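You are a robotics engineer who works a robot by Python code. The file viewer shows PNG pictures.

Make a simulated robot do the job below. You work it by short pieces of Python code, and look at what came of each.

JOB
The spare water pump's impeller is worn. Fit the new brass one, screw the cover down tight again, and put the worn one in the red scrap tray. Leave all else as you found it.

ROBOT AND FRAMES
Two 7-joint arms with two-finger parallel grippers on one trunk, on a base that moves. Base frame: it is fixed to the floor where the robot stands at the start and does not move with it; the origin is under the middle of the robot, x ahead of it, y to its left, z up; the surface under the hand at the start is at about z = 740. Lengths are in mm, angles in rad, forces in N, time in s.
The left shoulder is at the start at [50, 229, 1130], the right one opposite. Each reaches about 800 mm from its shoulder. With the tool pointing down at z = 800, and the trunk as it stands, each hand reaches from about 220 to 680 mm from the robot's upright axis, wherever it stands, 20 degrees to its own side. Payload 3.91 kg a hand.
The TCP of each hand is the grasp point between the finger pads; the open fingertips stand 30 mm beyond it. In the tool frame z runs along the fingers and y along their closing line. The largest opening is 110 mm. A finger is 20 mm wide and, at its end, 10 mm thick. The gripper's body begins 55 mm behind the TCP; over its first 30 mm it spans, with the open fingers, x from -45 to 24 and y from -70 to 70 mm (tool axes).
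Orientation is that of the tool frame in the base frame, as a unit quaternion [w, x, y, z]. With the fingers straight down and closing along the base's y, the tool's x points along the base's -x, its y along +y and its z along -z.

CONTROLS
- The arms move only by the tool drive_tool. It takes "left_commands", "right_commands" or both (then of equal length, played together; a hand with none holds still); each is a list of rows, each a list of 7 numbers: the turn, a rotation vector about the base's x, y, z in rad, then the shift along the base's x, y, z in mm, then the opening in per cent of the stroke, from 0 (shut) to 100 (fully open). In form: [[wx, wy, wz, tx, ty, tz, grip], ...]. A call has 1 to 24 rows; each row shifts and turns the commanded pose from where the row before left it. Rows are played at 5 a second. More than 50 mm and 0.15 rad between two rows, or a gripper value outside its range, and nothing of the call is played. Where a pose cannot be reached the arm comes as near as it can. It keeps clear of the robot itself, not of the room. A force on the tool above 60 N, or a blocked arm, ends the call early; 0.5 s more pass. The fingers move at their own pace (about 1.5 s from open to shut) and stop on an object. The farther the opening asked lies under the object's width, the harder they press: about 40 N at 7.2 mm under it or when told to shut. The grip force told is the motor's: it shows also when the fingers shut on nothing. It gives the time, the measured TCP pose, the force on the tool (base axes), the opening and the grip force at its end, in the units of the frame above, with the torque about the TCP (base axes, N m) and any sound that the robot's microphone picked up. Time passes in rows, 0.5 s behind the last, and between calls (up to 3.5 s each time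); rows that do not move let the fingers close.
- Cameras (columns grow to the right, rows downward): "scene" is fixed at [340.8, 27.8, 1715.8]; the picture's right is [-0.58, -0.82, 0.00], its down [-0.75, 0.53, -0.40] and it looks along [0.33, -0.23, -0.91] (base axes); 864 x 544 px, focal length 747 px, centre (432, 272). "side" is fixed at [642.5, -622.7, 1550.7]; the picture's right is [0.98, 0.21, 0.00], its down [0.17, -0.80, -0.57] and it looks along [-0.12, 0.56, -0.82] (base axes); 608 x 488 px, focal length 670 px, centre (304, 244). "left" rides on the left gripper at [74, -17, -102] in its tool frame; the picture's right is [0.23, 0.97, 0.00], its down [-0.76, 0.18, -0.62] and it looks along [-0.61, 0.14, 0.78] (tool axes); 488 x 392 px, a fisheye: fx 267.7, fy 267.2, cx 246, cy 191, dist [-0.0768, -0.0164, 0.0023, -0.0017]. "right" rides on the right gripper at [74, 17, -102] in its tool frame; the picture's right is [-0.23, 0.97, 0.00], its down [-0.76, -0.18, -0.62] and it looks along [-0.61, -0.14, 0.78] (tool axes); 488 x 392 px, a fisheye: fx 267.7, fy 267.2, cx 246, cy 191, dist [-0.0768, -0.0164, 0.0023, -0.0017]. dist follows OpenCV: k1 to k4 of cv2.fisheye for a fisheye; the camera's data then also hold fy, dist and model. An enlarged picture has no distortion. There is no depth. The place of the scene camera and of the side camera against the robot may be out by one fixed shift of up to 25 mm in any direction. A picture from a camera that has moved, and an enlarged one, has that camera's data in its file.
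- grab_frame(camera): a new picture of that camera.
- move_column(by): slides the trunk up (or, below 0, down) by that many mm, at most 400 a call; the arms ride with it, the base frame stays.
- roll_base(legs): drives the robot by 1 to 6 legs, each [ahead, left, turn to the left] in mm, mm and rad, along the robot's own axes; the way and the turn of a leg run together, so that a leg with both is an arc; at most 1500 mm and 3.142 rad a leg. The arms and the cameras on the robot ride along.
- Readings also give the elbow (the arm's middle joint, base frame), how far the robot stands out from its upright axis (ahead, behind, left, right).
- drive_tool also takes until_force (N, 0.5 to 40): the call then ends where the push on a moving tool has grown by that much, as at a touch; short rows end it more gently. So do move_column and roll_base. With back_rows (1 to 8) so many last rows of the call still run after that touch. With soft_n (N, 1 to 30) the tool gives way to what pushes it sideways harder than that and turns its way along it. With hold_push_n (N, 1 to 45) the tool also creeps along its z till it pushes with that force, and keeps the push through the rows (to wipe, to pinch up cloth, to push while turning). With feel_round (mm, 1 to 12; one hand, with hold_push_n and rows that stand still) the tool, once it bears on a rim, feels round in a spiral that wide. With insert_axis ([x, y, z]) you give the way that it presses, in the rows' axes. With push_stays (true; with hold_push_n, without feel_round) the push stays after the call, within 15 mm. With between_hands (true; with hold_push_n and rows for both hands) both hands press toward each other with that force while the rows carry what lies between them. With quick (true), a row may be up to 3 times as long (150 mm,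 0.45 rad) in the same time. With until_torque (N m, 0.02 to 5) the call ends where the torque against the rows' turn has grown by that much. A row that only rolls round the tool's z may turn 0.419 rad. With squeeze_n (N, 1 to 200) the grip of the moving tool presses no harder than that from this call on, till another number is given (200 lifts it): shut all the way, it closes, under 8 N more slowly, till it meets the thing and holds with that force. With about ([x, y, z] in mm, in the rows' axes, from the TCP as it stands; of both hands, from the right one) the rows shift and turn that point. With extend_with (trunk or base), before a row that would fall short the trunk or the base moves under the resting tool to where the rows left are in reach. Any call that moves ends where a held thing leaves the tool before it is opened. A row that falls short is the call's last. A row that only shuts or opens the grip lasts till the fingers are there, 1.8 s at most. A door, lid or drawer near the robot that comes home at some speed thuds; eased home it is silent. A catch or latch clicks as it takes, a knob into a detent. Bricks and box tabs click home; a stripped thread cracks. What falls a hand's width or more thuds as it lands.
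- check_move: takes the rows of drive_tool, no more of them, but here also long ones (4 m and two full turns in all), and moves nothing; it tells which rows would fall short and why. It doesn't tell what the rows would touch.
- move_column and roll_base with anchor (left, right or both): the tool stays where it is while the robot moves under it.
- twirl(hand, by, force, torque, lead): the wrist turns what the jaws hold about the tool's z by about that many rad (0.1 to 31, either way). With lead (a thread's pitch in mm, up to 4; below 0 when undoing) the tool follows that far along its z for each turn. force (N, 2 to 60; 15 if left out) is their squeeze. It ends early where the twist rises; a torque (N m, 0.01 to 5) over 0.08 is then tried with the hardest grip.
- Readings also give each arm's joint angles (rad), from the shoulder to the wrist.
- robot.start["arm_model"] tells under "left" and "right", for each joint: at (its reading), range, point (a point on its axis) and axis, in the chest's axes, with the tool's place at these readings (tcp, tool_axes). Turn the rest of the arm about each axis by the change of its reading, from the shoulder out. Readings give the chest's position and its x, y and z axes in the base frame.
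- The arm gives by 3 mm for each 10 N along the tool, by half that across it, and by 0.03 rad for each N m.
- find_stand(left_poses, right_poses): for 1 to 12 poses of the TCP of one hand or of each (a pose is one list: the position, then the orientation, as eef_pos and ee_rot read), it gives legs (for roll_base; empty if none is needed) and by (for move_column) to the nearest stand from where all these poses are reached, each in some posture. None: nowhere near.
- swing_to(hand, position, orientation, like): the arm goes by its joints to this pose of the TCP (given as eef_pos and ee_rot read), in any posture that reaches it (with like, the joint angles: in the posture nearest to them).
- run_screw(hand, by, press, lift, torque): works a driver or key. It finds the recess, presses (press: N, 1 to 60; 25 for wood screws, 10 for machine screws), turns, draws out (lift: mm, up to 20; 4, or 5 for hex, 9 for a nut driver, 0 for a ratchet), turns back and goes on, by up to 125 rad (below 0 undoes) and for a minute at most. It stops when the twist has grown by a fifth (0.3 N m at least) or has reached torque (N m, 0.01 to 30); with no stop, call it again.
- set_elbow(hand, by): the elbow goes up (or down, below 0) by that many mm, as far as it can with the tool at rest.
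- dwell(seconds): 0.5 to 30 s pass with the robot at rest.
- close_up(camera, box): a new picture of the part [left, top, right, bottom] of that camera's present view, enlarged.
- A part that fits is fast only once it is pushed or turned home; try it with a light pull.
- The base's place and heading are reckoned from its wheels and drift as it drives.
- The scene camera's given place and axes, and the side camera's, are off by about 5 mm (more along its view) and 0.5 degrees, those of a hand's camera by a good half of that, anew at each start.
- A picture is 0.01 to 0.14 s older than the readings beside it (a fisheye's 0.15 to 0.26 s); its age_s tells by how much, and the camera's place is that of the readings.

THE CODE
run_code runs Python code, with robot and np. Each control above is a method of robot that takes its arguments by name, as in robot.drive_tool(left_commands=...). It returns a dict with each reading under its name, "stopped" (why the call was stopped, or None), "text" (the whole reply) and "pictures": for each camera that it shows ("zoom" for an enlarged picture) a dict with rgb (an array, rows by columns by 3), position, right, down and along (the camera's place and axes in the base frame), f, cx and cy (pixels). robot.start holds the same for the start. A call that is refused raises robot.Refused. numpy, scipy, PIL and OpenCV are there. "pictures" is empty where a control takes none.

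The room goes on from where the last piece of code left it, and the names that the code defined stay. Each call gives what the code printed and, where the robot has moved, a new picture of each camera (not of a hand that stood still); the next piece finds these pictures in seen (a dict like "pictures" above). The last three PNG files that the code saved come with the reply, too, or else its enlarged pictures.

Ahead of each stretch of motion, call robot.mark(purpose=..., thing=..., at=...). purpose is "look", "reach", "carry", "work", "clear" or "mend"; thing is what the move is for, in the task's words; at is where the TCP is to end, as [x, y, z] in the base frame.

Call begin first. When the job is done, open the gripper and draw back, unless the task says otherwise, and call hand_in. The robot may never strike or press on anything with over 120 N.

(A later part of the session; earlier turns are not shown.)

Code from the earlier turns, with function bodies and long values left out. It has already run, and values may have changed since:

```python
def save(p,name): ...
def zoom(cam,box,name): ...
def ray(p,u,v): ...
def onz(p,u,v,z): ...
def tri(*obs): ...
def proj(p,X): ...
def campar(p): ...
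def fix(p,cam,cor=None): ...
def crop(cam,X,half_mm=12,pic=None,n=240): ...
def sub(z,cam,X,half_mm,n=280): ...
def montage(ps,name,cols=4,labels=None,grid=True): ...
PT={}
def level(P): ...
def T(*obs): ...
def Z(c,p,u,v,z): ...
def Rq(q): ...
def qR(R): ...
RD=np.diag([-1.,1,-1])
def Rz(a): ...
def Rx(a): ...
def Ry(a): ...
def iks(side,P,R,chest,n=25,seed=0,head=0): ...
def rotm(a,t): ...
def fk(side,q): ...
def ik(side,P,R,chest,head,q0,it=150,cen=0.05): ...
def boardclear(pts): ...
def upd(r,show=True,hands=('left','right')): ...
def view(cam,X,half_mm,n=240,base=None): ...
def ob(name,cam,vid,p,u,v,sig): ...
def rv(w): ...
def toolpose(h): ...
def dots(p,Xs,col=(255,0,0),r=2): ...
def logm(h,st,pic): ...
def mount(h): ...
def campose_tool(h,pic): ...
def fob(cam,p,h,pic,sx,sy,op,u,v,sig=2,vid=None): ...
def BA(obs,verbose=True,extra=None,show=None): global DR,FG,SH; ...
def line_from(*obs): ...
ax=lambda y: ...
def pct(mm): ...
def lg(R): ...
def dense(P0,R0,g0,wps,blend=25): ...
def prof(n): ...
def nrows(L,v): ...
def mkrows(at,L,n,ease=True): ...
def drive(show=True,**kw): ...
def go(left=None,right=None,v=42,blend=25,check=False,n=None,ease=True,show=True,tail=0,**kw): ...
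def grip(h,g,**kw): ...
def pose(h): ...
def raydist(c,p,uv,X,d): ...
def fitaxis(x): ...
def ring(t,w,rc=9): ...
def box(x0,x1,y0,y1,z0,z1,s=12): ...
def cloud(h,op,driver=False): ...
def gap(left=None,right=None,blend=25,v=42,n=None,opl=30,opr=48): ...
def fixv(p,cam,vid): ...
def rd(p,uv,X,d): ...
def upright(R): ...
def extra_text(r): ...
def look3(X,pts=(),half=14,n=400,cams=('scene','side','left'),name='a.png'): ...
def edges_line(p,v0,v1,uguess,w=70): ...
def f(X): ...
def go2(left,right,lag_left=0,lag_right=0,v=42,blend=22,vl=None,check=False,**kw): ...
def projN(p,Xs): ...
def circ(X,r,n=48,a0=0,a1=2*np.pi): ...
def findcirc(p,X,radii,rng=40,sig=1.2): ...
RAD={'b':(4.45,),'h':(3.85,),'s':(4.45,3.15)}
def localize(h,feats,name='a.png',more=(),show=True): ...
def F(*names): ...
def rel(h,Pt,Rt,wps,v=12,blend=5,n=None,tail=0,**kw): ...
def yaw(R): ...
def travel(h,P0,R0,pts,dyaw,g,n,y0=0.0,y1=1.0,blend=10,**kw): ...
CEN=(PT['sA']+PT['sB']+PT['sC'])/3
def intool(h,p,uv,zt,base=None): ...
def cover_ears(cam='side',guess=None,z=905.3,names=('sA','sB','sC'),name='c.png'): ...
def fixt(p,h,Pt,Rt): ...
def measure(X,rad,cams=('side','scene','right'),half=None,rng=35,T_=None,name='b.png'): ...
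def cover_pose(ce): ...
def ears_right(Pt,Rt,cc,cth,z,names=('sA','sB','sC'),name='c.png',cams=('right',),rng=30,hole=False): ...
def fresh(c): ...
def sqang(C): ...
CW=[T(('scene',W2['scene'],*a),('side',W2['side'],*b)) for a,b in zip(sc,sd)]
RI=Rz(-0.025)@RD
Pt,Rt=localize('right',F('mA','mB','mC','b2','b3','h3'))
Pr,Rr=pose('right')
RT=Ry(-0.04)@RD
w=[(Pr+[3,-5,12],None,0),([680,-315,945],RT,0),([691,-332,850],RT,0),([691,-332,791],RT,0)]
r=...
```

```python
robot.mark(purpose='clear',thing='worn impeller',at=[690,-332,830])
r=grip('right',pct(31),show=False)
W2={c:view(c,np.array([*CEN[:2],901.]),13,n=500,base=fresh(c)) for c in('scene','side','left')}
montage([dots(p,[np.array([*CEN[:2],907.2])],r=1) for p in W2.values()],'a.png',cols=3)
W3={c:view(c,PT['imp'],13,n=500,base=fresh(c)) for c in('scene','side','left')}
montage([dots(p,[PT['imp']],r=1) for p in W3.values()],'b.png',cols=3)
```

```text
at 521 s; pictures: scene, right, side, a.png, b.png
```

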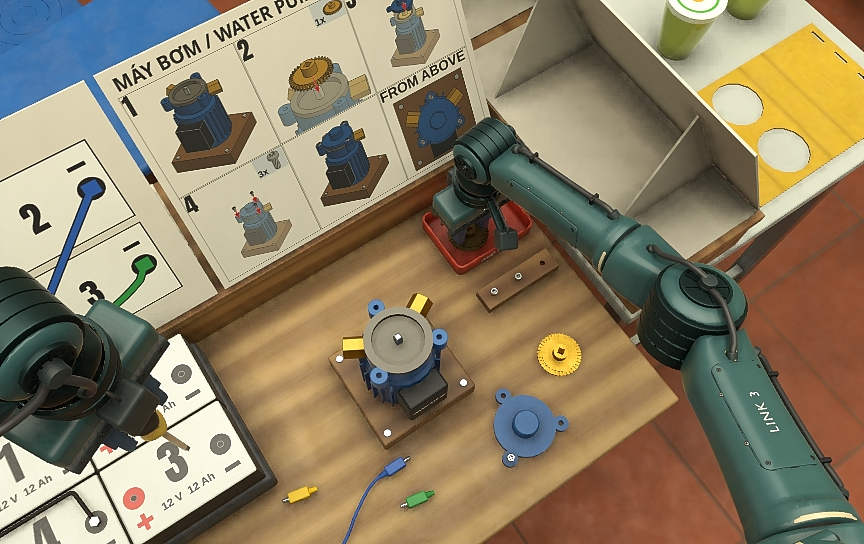

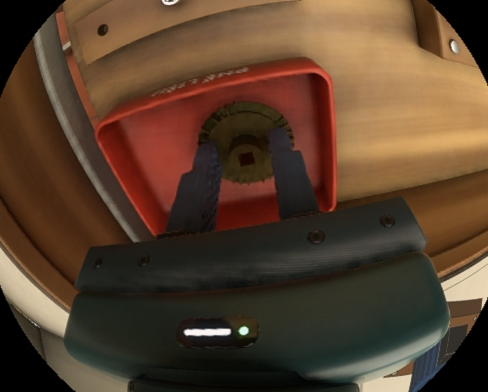

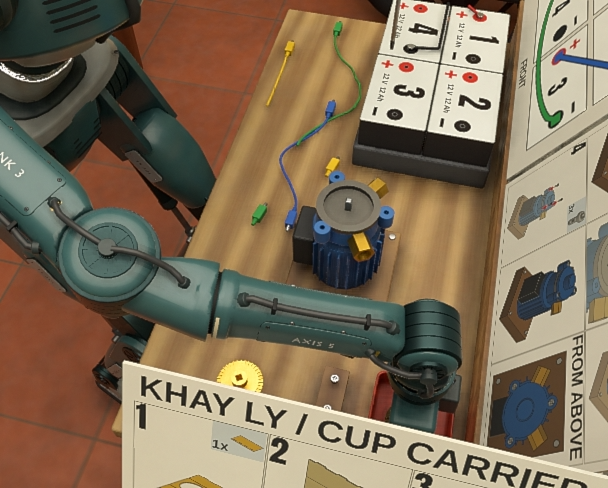

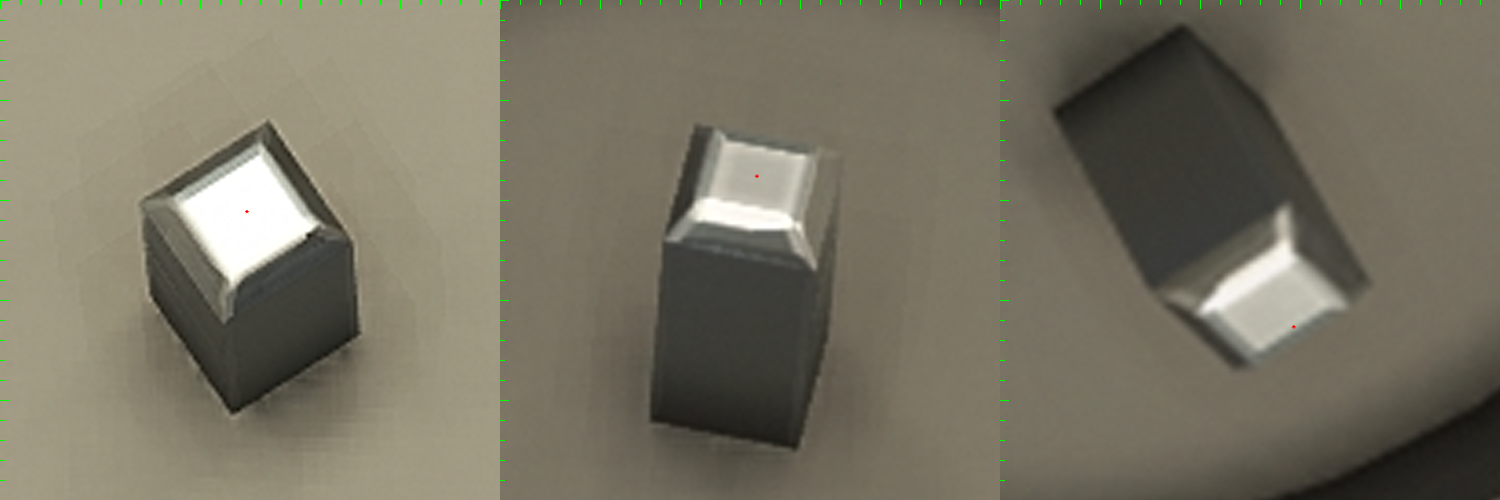

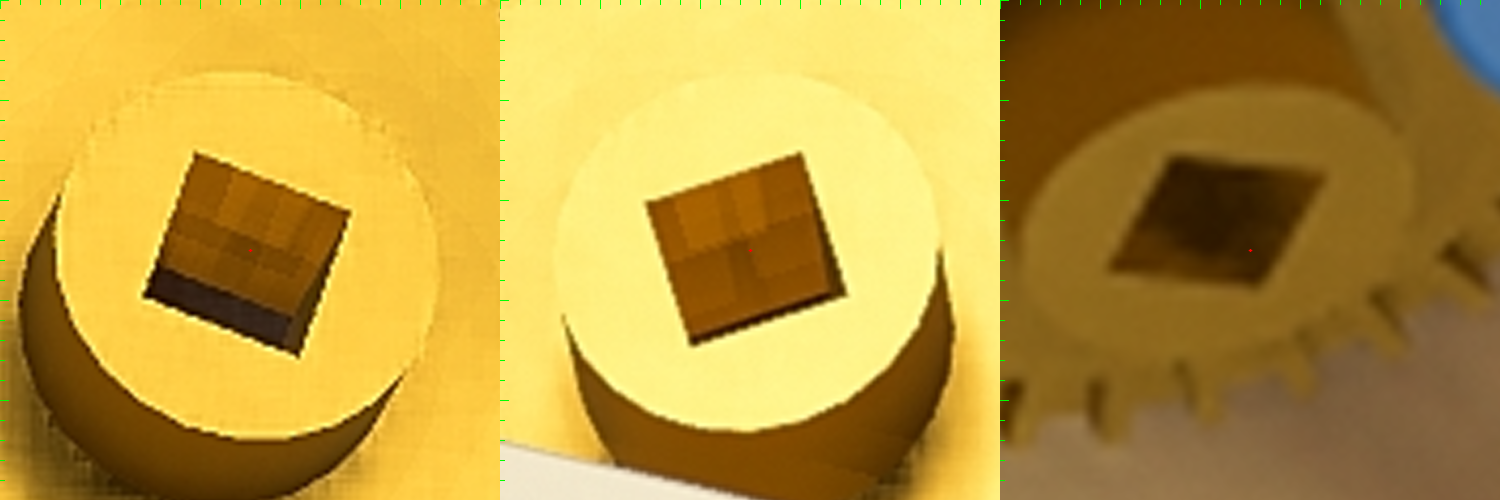

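```python
a1=sqang([Z('scene',W3['scene'],*a,757) for a in[(195,152),(351,212),(299,358),(142,296)]]); a2=sqang([Z('side',W3['side'],*a,757) for a in[(145,202),(301,152),(348,295),(192,347)]]); print(a1,a2)
print('shaft',sqang([Z('scene',W2['scene'],*a,905.8) for a in[(268,121),(354,244),(227,325),(140,203)]]),[T(('scene',W2['scene'],*a),('side',W2['side'],*b))[0] for a,b in(((360,334),(150,420)),)])
IMPA=np.radians((a1[0]+a2[0])/2); IMPC=(a1[2]+a2[2])/2; print(IMPA,IMPC)
RN=Rz(IMPA)@RD
robot.mark(purpose='reach',thing='new brass impeller',at=[*IMPC,778.3])
w=[([688,-331,835],None,pct(31)),([620,-318,862],RD,pct(31)),([485,-322,850],RN,pct(32)),([*IMPC,798],RN,pct(32))]
go(right=w,check=True)
```

```text
(np.float64(31.909072988724333), np.float64(8.561307579876162), array([ 476.28, -324.03])) (np.float64(32.186256491960464), np.float64(8.479597118333688), array([ 476.16, -324.28]))
shaft (np.float64(-0.9861541849690525), np.float64(7.990642387331423), array([ 573.69, -132.67])) [array([ 569.82, -136.66,  890.35])]
0.5593372672942685 [ 476.22 -324.16]
11 rows: every row is in reach
at 521 s; pictures: scene, side
```

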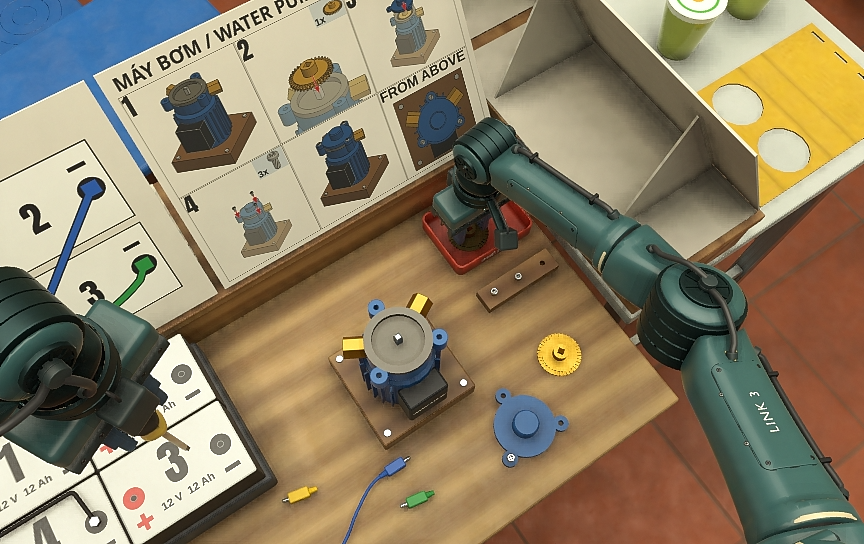

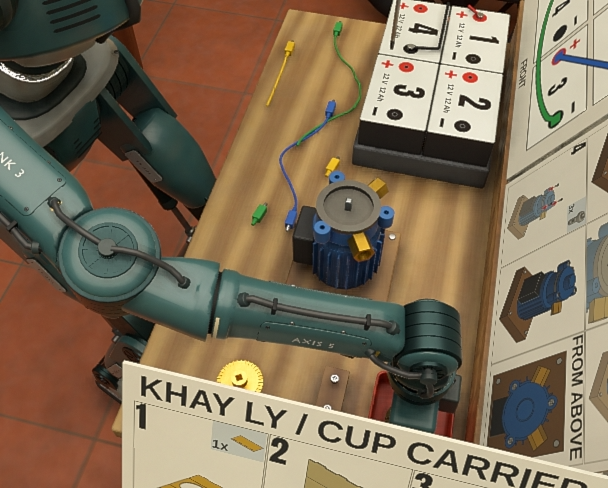

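```python
r=go(right=w,blend=30,v=42)
PT['imp']=np.array([*IMPC,757.0])
Pt,Rt=localize('right',[('imp',PT['imp'],(10.0,))]+F('b2'))
V=look3(PT['imp'],[],half=18,n=500,cams=('right',),name='b.png')
```

```text
stopped: None | t 523.7
right [ 476.4 -324.3  797.6] [0.0, -0.279, 0.96, -0.001] F [ 0.   0.  -0.1] T [-0.02, 0.03, 0.0] open 30.7 grip 0.0 
   q [ 1.09  0.95 -1.44  1.88  1.22 -1.4   0.12] elbow [236.4, -492.6, 1043.1]
  >> ["right joints allow a turn about the tool's z of: [2.967, -3.142]"]
true [ 478.14 -323.72  794.73] z [  -1.06  -10.06 -999.95] minus reading [ 1.17  1.42 -2.11] rot [-5.28  0.5  15.05] sd [0.51 0.25 0.88] 
 res mm [-0.02, 0.14, 0.04, -0.14]
at 524 s; pictures: scene, right, side, a.png, b.png
```

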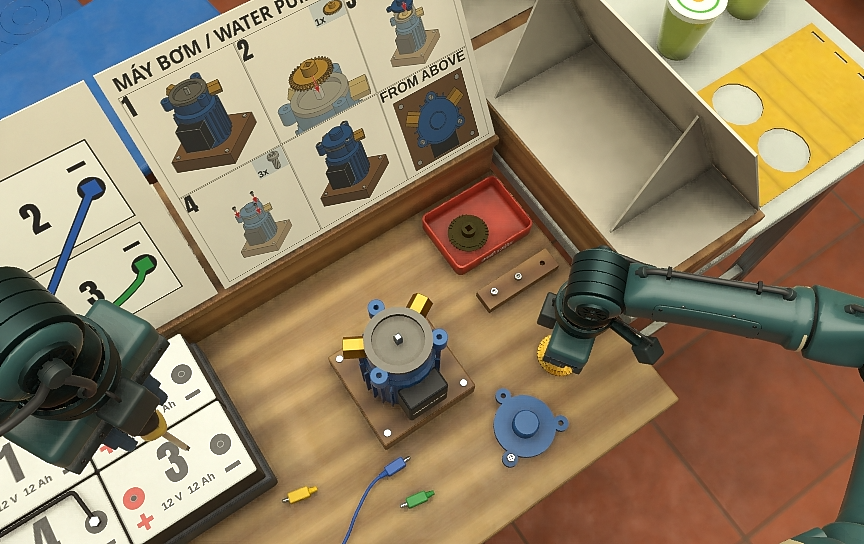

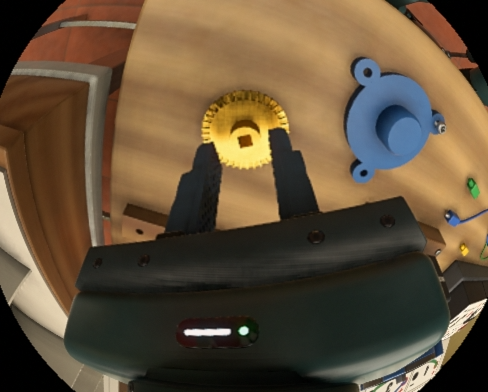

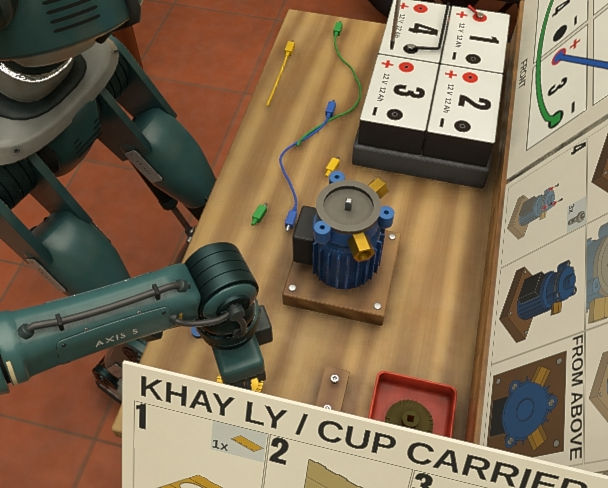

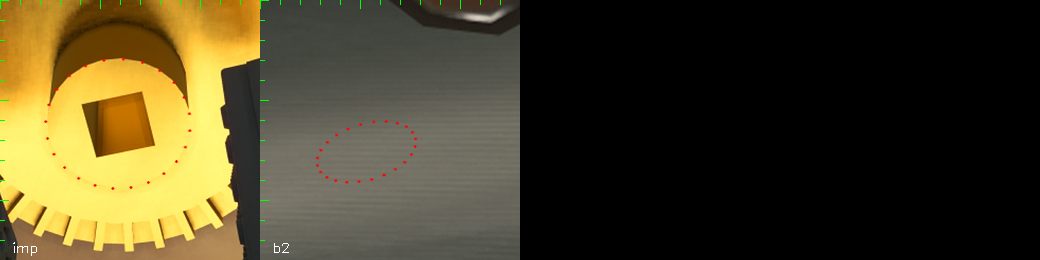

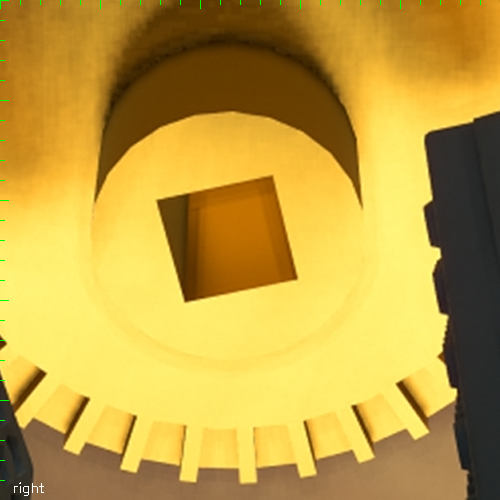

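```python
Pt,Rt=localize('right',[('imp',PT['imp'],(10.0,))]+F('h3'))
r=rel('right',Pt,Rt,[([*IMPC,778.0],upright(Rt),pct(27))],v=9,show=False)
r=grip('right',0,squeeze_n=200)
Pt,Rt=localize('right',[('imp',PT['imp'],(10.0,))]+F('h3'))
V=look3(PT['imp'],[],half=18,n=500,cams=('right',),name='b.png'); print(Rt.T@(PT['imp']-Pt))
```

```text
true [ 476.71 -324.43  797.81] z [   1.08   -5.41 -999.98] minus reading [-0.26  0.71  0.97] rot [-0.65 -1.75  0.16] sd [0.41 0.28 0.77] 
 res mm [0.05, -0.03, -0.02, 0.04]
stopped: None | t 525.4
right [ 476.5 -324.3  778.5] [0.003, -0.278, 0.961, 0.0] F [-0.7  0.5 -0.4] T [0.01, 0.0, 0.03] open 18.8 grip 40.1 
   q [ 1.05  0.94 -1.45  1.85  1.19 -1.36  0.12] elbow [236.0, -492.2, 1037.0]
  >> ["right joints allow a turn about the tool's z of: [2.967, -3.142]"]
true [ 476.13 -324.19  778.54] z [   7.69    0.4  -999.97] minus reading [-0.1  -0.03  0.12] rot [-1.36 -2.94 24.98] sd [0.5  0.29 0.77] 
 res mm [-0.08, -0.1, 0.07, 0.11]
[ 0.05  0.06 21.54]
at 525 s; pictures: scene, right, side, a.png, b.png
```

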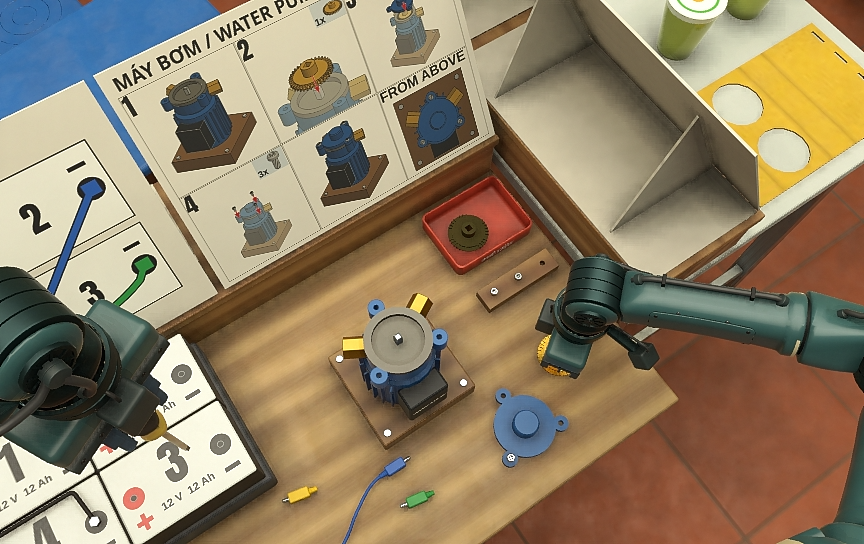

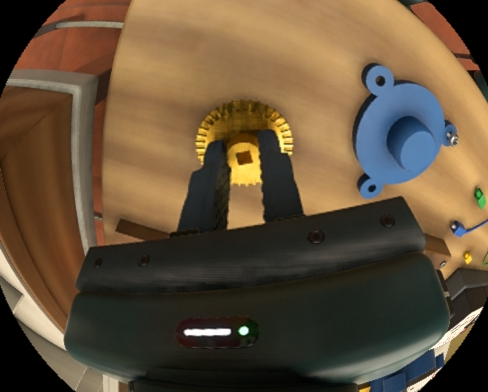

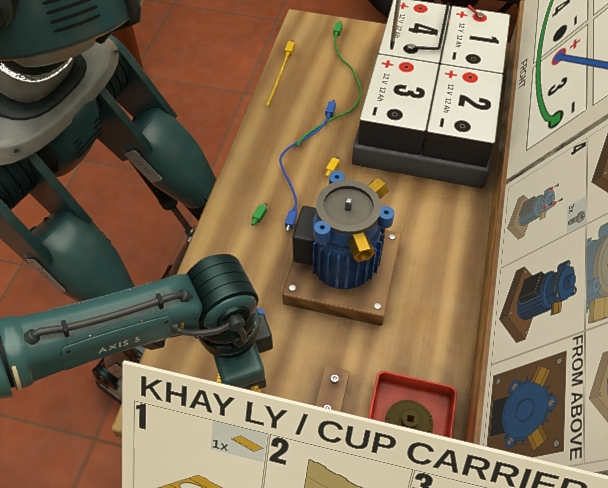

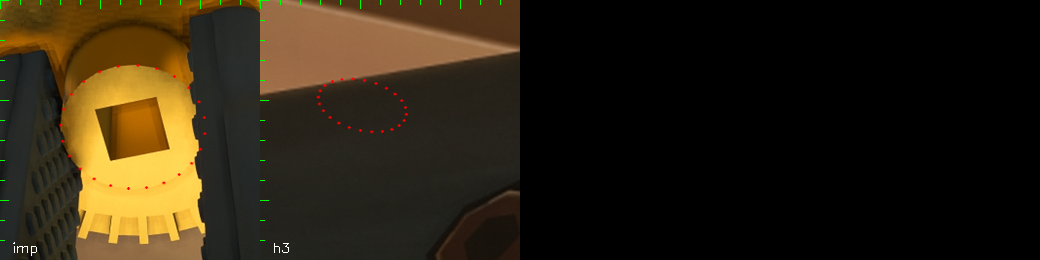

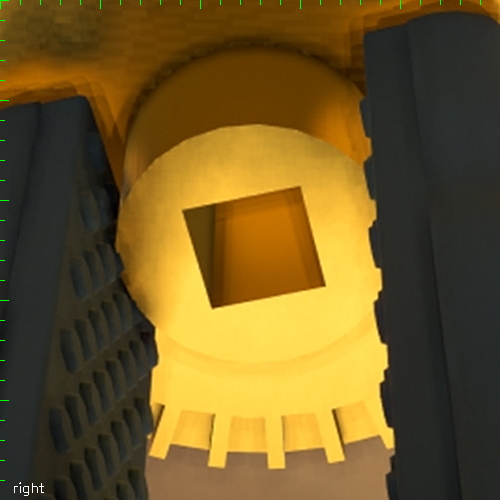

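```python
C=[intool('right',V['right'],uv,21.5) for uv in[(182,209),(301,186),(326,286),(213,309)]]; ang,side_,cen=sqang(C); print('bore in tool',ang,side_,cen)
SHA=np.radians(-1.3); SHC=np.array([573.75,-132.72])
psi=SHA+np.radians(ang)   # tool angles count the other way round, seen from above
RIN=Rz(psi)@RD; print(psi,sqang([RIN@c for c in C])[0])
tg=np.array([*SHC,951.5])-RIN@[*cen,0]
robot.mark(purpose='carry',thing='new brass impeller',at=[*SHC,929.5])
w=[([476,-320,850],None,0),([515,-262,968],Rz(0.15)@RD,0),(tg+[-2,-5,17],RIN,0),(tg,RIN,0)]
go(right=w,check=True)
r=go(right=w,blend=35,v=36)
Pt,Rt=localize('right',F('mB','mC','b2','b3','h3'))
V=look3(Pt+Rt@[0,0,21.5],[],half=14,n=500,cams=('right',),name='b.png')
V2=look3(Pt+Rt@[0,0,36],[],half=45,n=600,cams=('right','side','left'),name='c.png')
```

```text
bore in tool 0.2689015387098133 8.606774000084336 [-0.11  0.15]
-0.017996063061761058 -1.2999999999999976
11 rows: every row is in reach
stopped: None | t 528.2
right [ 573.7 -132.   953. ] [-0.003, 0.012, 1.0, -0.001] F [ 0.6 -0.2 -1.7] T [0.03, 0.0, -0.01] open 18.7 grip 39.9 
   q [ 1.41  0.32 -1.33  1.59  1.43 -1.76  1.02] elbow [396.6, -369.8, 1088.1]
  >> ["right joints allow a turn about the tool's z of: [1.92, -4.014]"]
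true [ 573.87 -132.56  953.1 ] z [  -6.74   -3.87 -999.97] minus reading [-0.13  0.14  0.62] rot [-1.9   2.23  0.32] sd [0.25 0.19 0.36] 
 res mm [-0.03, -0.18, 0.24, 0.16, -0.19, 0.05, -0.04, -0.01, 0.05, -0.02]
at 528 s; pictures: scene, right, side, a.png, b.png, c.png
```

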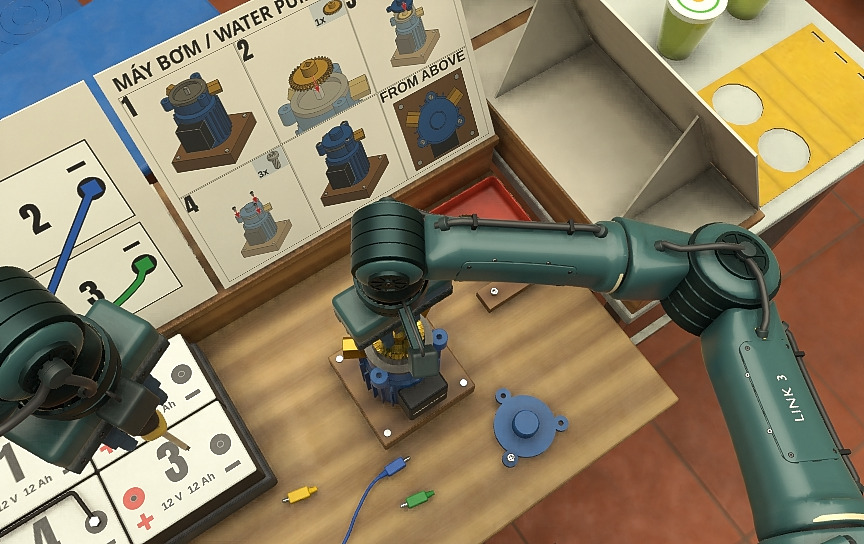

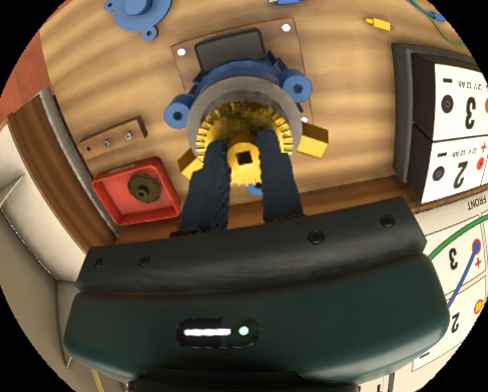

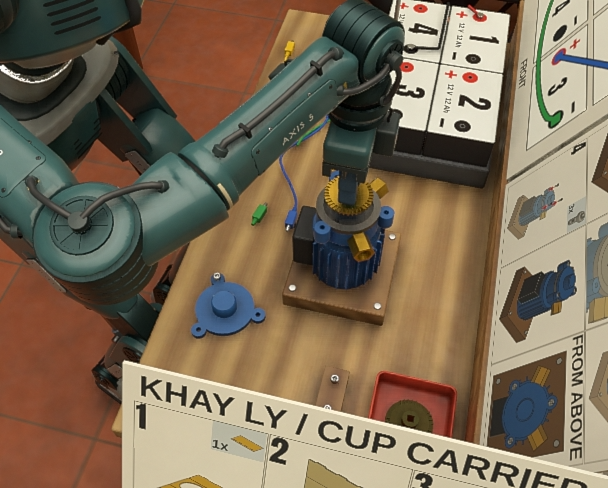

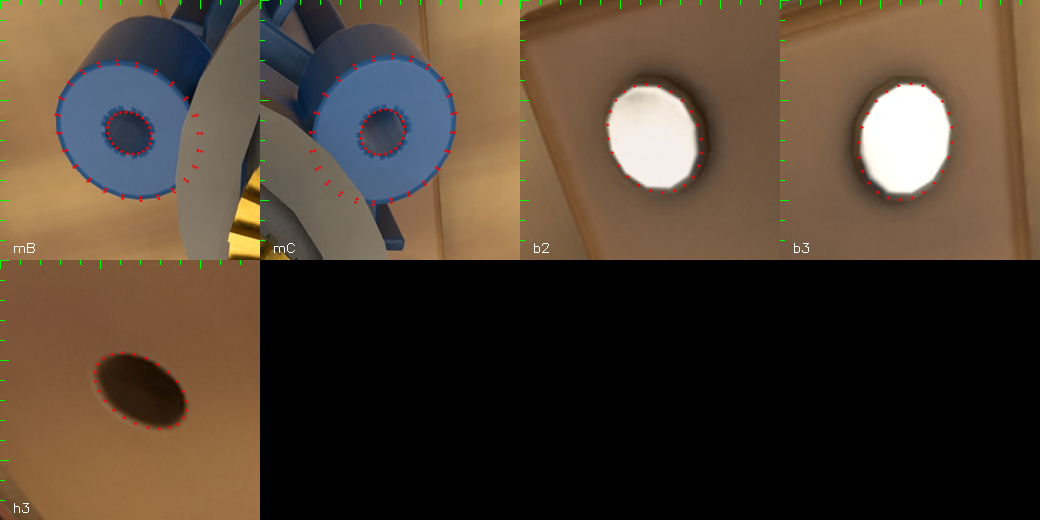

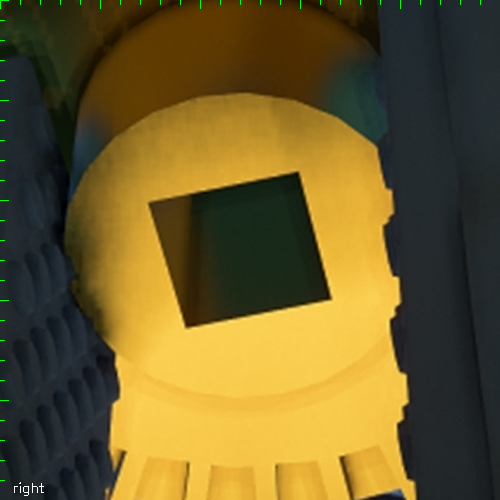

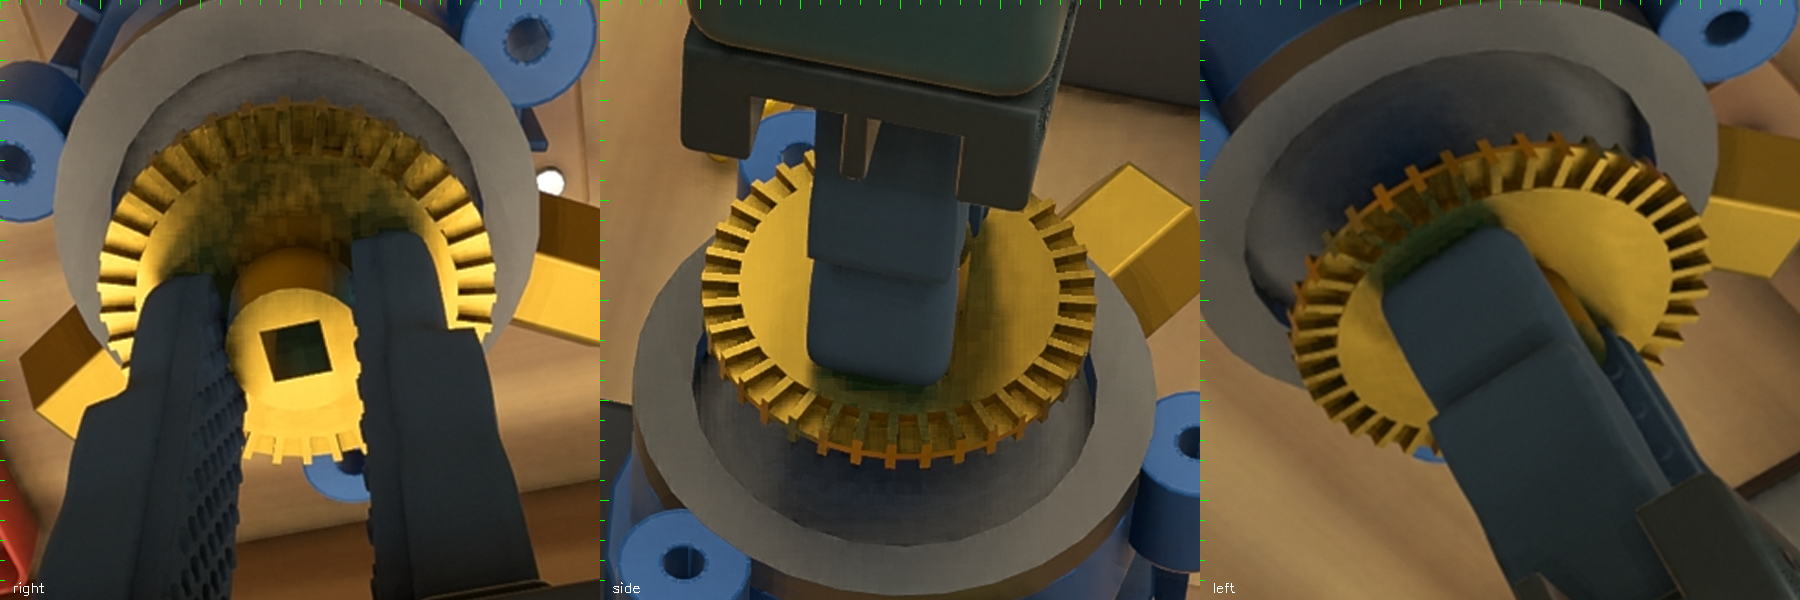

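```python
C=[intool('right',V['right'],uv,21.5) for uv in[(148,203),(299,171),(332,299),(186,328)]]; ang,side_,cen=sqang(C); print('bore in tool',ang,side_,cen)
Cw=[Pt+Rt@c for c in C]; print('world',sqang(Cw), 'bottom centre',Pt+Rt@[*cen,38.5])
Ru=Rz(SHA-np.radians(sqang(Cw)[0]))@upright(Rt)
t0=np.array([*SHC,948.0])-Ru@[*cen,0]; d=t0-Pt; w=lg(Ru@Rt.T); print(d,w)
robot.mark(purpose='work',thing='new brass impeller',at=[*SHC,929.5])
rows=[[*(w/2),*(d/2),0]]*2+[[0,0,0,0,0,-1.2,0]]*5+[[0,0,0,0,0,-2,0]]*6+[[0,0,0,0,0,-1,0]]*5
r=drive(right_commands=[list(map(float,x)) for x in rows],until_force=7)
Pt,Rt=localize('right',F('mB','mC','b2','b3','h3')); print('hub top',Pt+Rt@[*cen,21.5])
V2=look3([*CEN[:2],900],[],half=45,n=600,cams=('right','side','left'),name='c.png')
```

```text
bore in tool 0.03895698677860869 8.601101733227775 [-0.15  0.12]
world (np.float64(-1.5170786522706237), np.float64(8.600972252752971), array([ 573.88, -132.53])) bottom centre [ 573.76 -132.6   914.6 ]
[-0.27 -0.27 -5.1 ] [ 0.   -0.01  0.  ]
stopped: stopped in row 17 (right hand): the force on the tool changed by as much as was asked; the commanded pose now lies on the row's line, as far along as the tool got | t 532.2
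right [ 573.1 -133.6  929.1] [0.002, 0.008, 1.0, 0.0] F [ 0.2 -0.8  0.1] T [-0.07, 0.01, 0.01] open 18.7 grip 39.7 
   q [ 1.37  0.33 -1.35  1.6   1.38 -1.72  1.  ] elbow [391.7, -370.2, 1077.0]
  >> ["right joints allow a turn about the tool's z of: [2.094, -4.014]", "stopped in row 17 (right hand): the force on the tool changed by as much as was asked; the commanded pose now lies on the row's line, as far along as the tool got"]
true [ 573.76 -132.68  929.07] z [   2.94   -2.4  -999.99] minus reading [0.67 0.24 0.2 ] rot [-3.15 -0.39 -1.33] sd [0.21 0.16 0.32] 
 res mm [-0.02, -0.17, 0.17, 0.13, -0.12, 0.05, -0.05, 0.02, 0.03, -0.02]
hub top [ 573.98 -132.62  907.57]
at 532 s; pictures: scene, right, side, a.png, c.png
```

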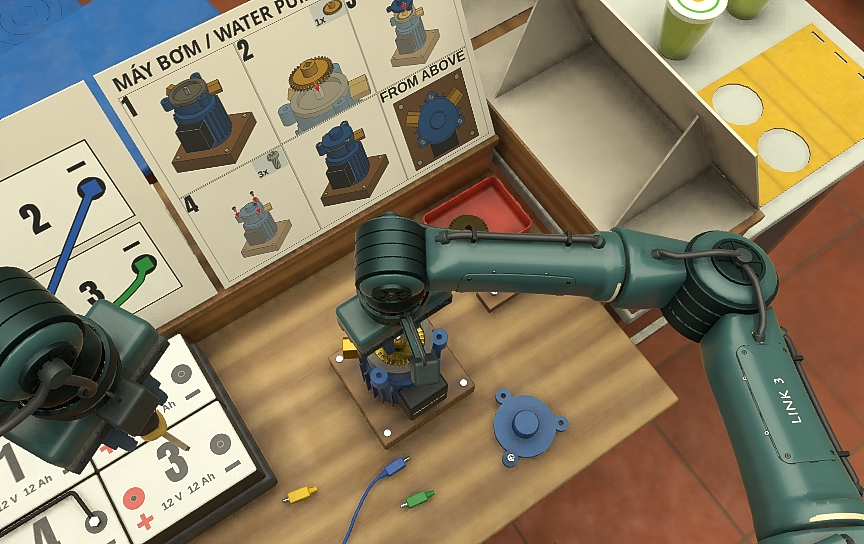

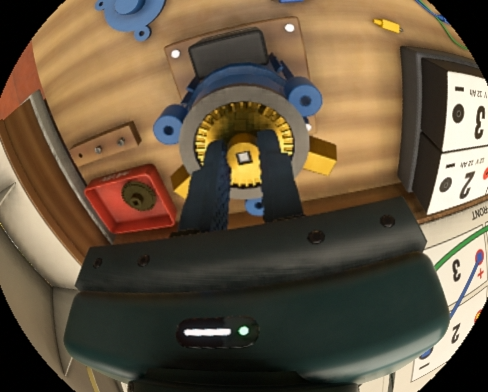

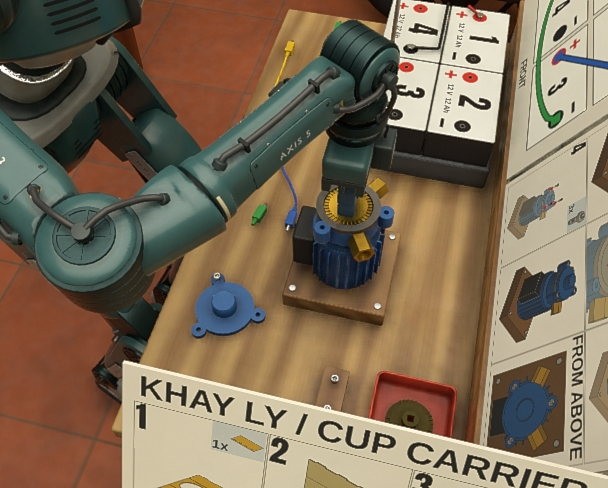

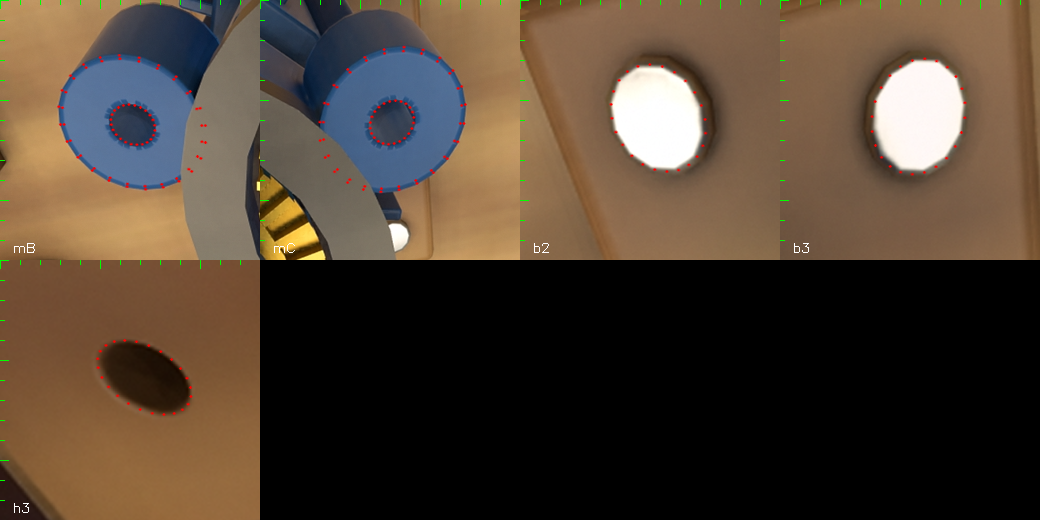

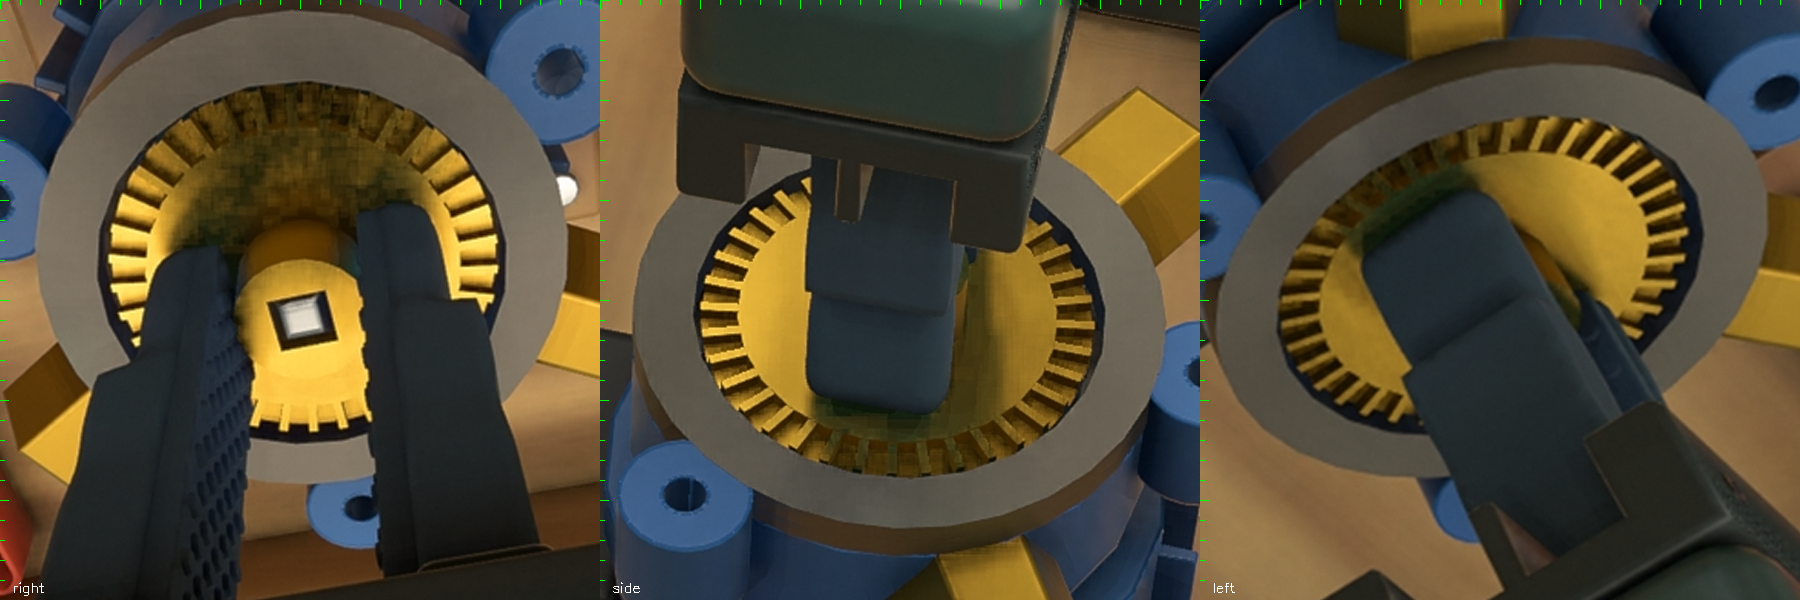

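```python
allims=[]; ce={}
for n in('sA','sB','sC'):
    X=np.array([*(np.array([427.6,-224.5])+(PT[n]-CEN)[:2]),748.0])
    o,ims=measure(X,(10.,) if n=='sC' else (10.,3.5),('scene','side'),half=16); allims+=ims; ce[n],e=tri(*o); print(n,ce[n],e)
montage(allims,'a.png',cols=3)
cc,cth=cover_pose(ce); print(cc,np.degrees(cth))
robot.mark(purpose='clear',thing='new brass impeller',at=[*SHC,965])
r=grip('right',pct(29),show=False)
robot.mark(purpose='reach',thing='pump cover',at=[*cc,780])
RCV=Rz(cth)@RD
w=[([*SHC,962],None,pct(29)),([455,-210,955],RCV,pct(44)),([*cc,860],RCV,pct(46)),([*cc,802],RCV,pct(46))]
r=go(right=w,blend=30,v=42)
W2={c:view(c,np.array([*CEN[:2],908.]),15,n=600,base=fresh(c)) for c in('scene','side')}
montage([dots(p,[c[0] for c in CW],r=2) for p in W2.values()]+[view('side',np.array([*CEN[:2],900.]),55,n=600,base=fresh('side'))],'b.png',cols=3)
```

```text
sA [ 474.5  -226.55  746.63] [0.09 0.09]
sB [ 402.85 -265.56  746.64] [0.15 0.15]
sC [ 404.95 -183.98  746.75] [0.09 0.09]
[ 427.43 -225.36] 0.07727737668992393
stopped: None | t 535.1
right [ 426.4 -222.4  800.6] [0.003, 0.001, 1.0, -0.003] F [ 0.3 -0.1 -0.4] T [0.0, -0.03, -0.01] open 45.5 grip 0.2 
   q [ 1.06  0.83 -1.5   2.13  1.11 -1.5   1.07] elbow [264.8, -473.9, 1025.6]
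  >> ["right joints allow a turn about the tool's z of: [2.269, -4.189]"]
at 535 s; pictures: scene, right, side, a.png, b.png
```

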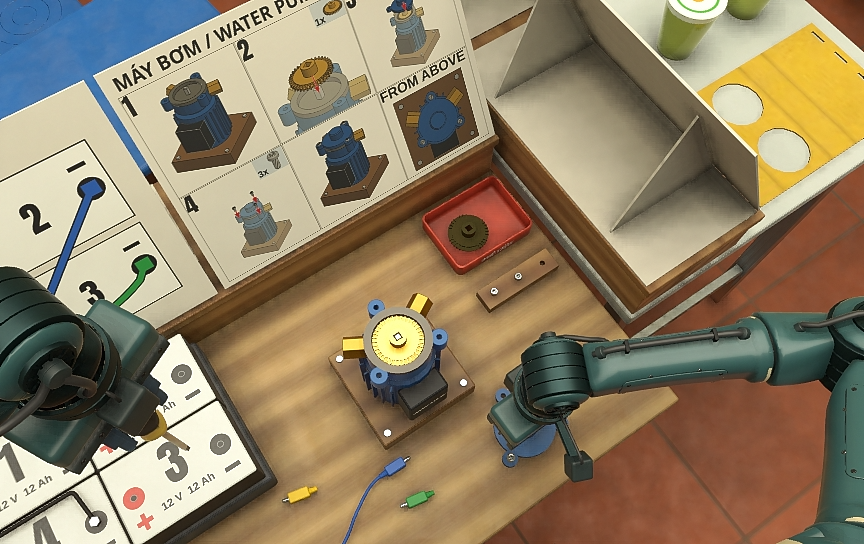

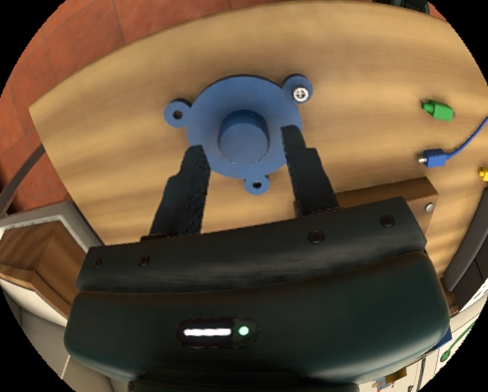

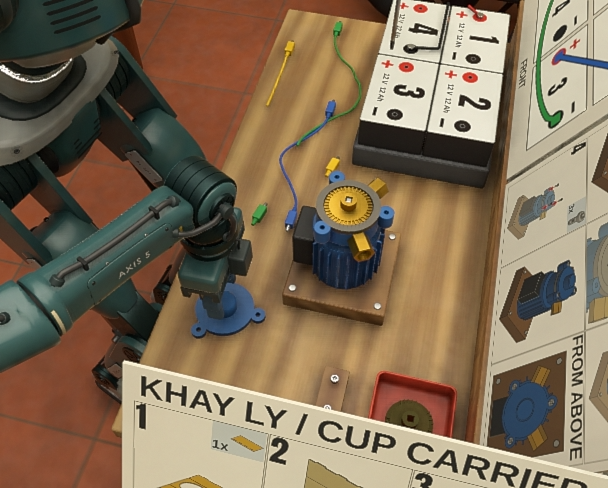

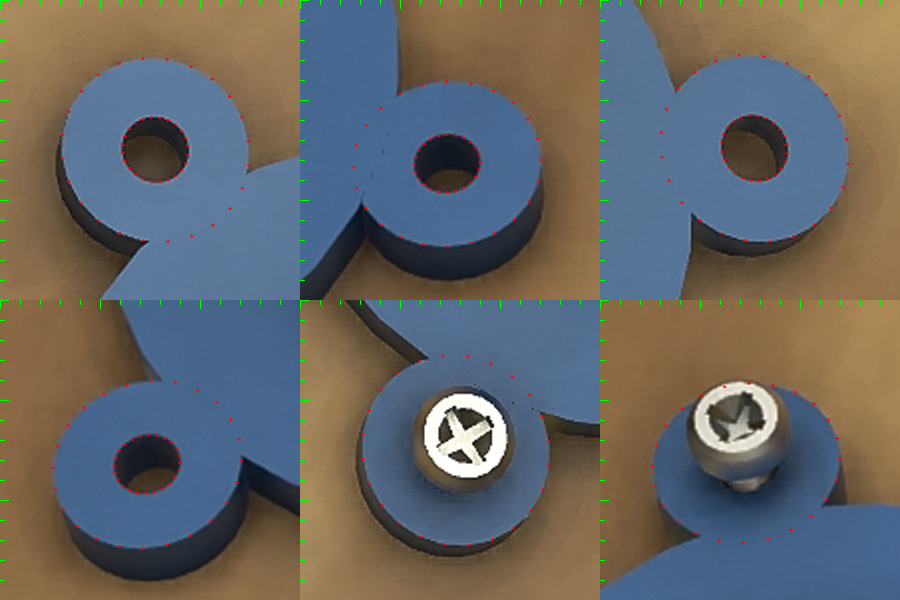

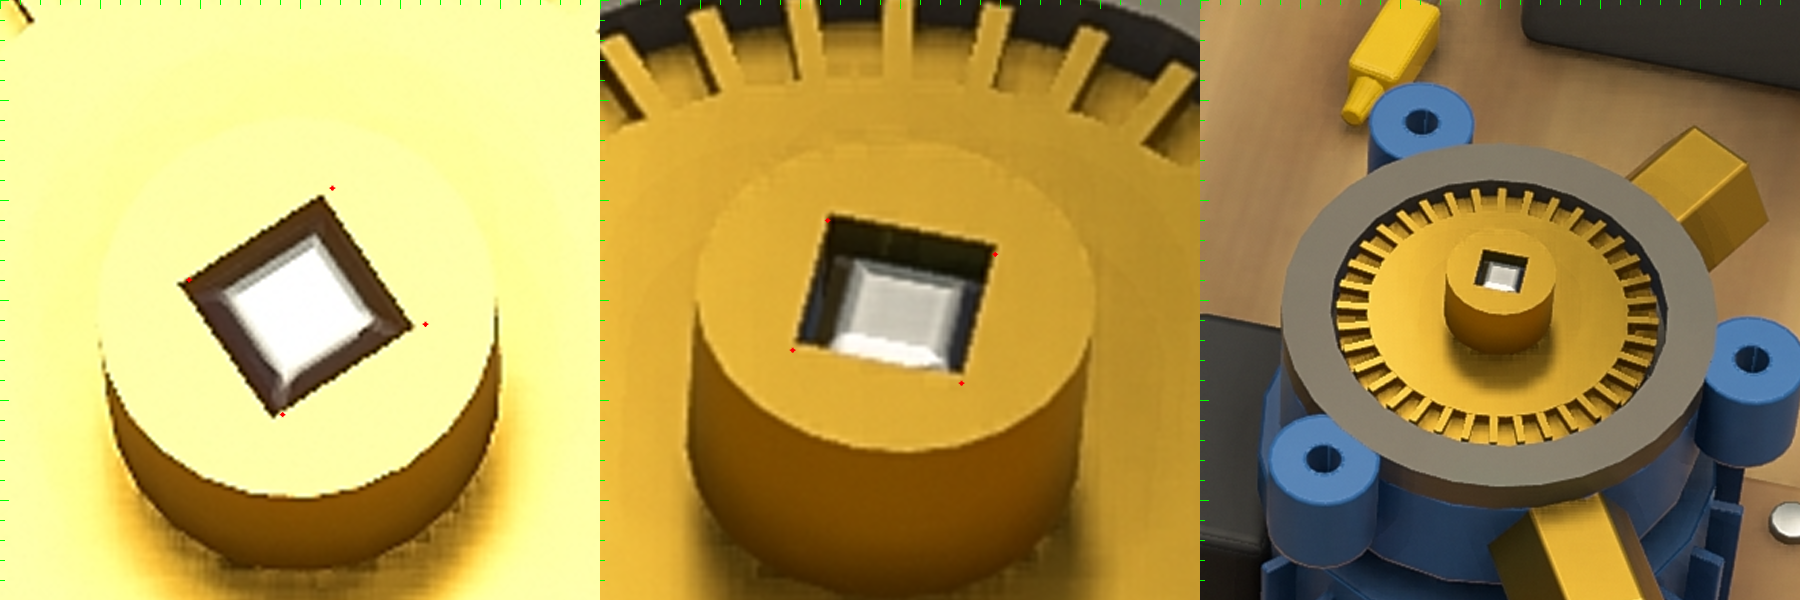

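```python
print([T(('scene',W2['scene'],*a),('side',W2['side'],*b))[0] for a,b in zip([(321,195),(413,327),(274,418),(178,284)],[(365,376),(196,343),(229,212),(397,245)])])
EF=[('eA',ce['sA'],(10.,3.5)),('eB',ce['sB'],(10.,3.5)),('eC',ce['sC'],(10.,))]
Pt,Rt=localize('right',EF+F('b3'))
r=rel('right',Pt,Rt,[([*cc,778.7],Rz(cth)@RD,pct(42))],v=9,show=False)
r=grip('right',0,squeeze_n=200)
Pt,Rt=localize('right',EF); print(Rt.T@(np.array([*cc,746.65])-Pt))
```

```text
[array([ 577.84, -136.77,  907.92]), array([ 569.32, -136.58,  908.05]), array([ 569.39, -128.17,  908.24]), array([ 578.  , -128.27,  908.05])]
true [ 426.57 -224.73  803.13] z [   5.35   -6.01 -999.97] minus reading [ 0.2  -1.68  1.79] rot [-2.46  1.05 -0.67] sd [0.23 0.23 0.37] 
 res mm [0.0, 0.03, -0.09, -0.04, 0.08, 0.07, -0.01, -0.05]
stopped: None | t 537.2
right [ 428.7 -224.7  778.2] [0.001, -0.006, 1.0, 0.0] F [2.9 1.6 2.2] T [-0.03, 0.02, 0.01] open 33.8 grip 39.9 
   q [ 1.02  0.82 -1.52  2.08  1.07 -1.45  1.03] elbow [263.2, -473.4, 1013.9]
  >> ["right joints allow a turn about the tool's z of: [2.443, -4.189]"]
true [ 428.04 -225.63  777.92] z [    0.88     2.19 -1000.  ] minus reading [-0.15 -0.74 -0.29] rot [-0.96  0.85  3.55] sd [0.22 0.19 0.37] 
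 res mm [0.06, -0.05, -0.03, 0.08, -0.03, -0.02]
[ 0.63  0.2  31.27]
at 537 s; pictures: scene, right, side, a.png
```

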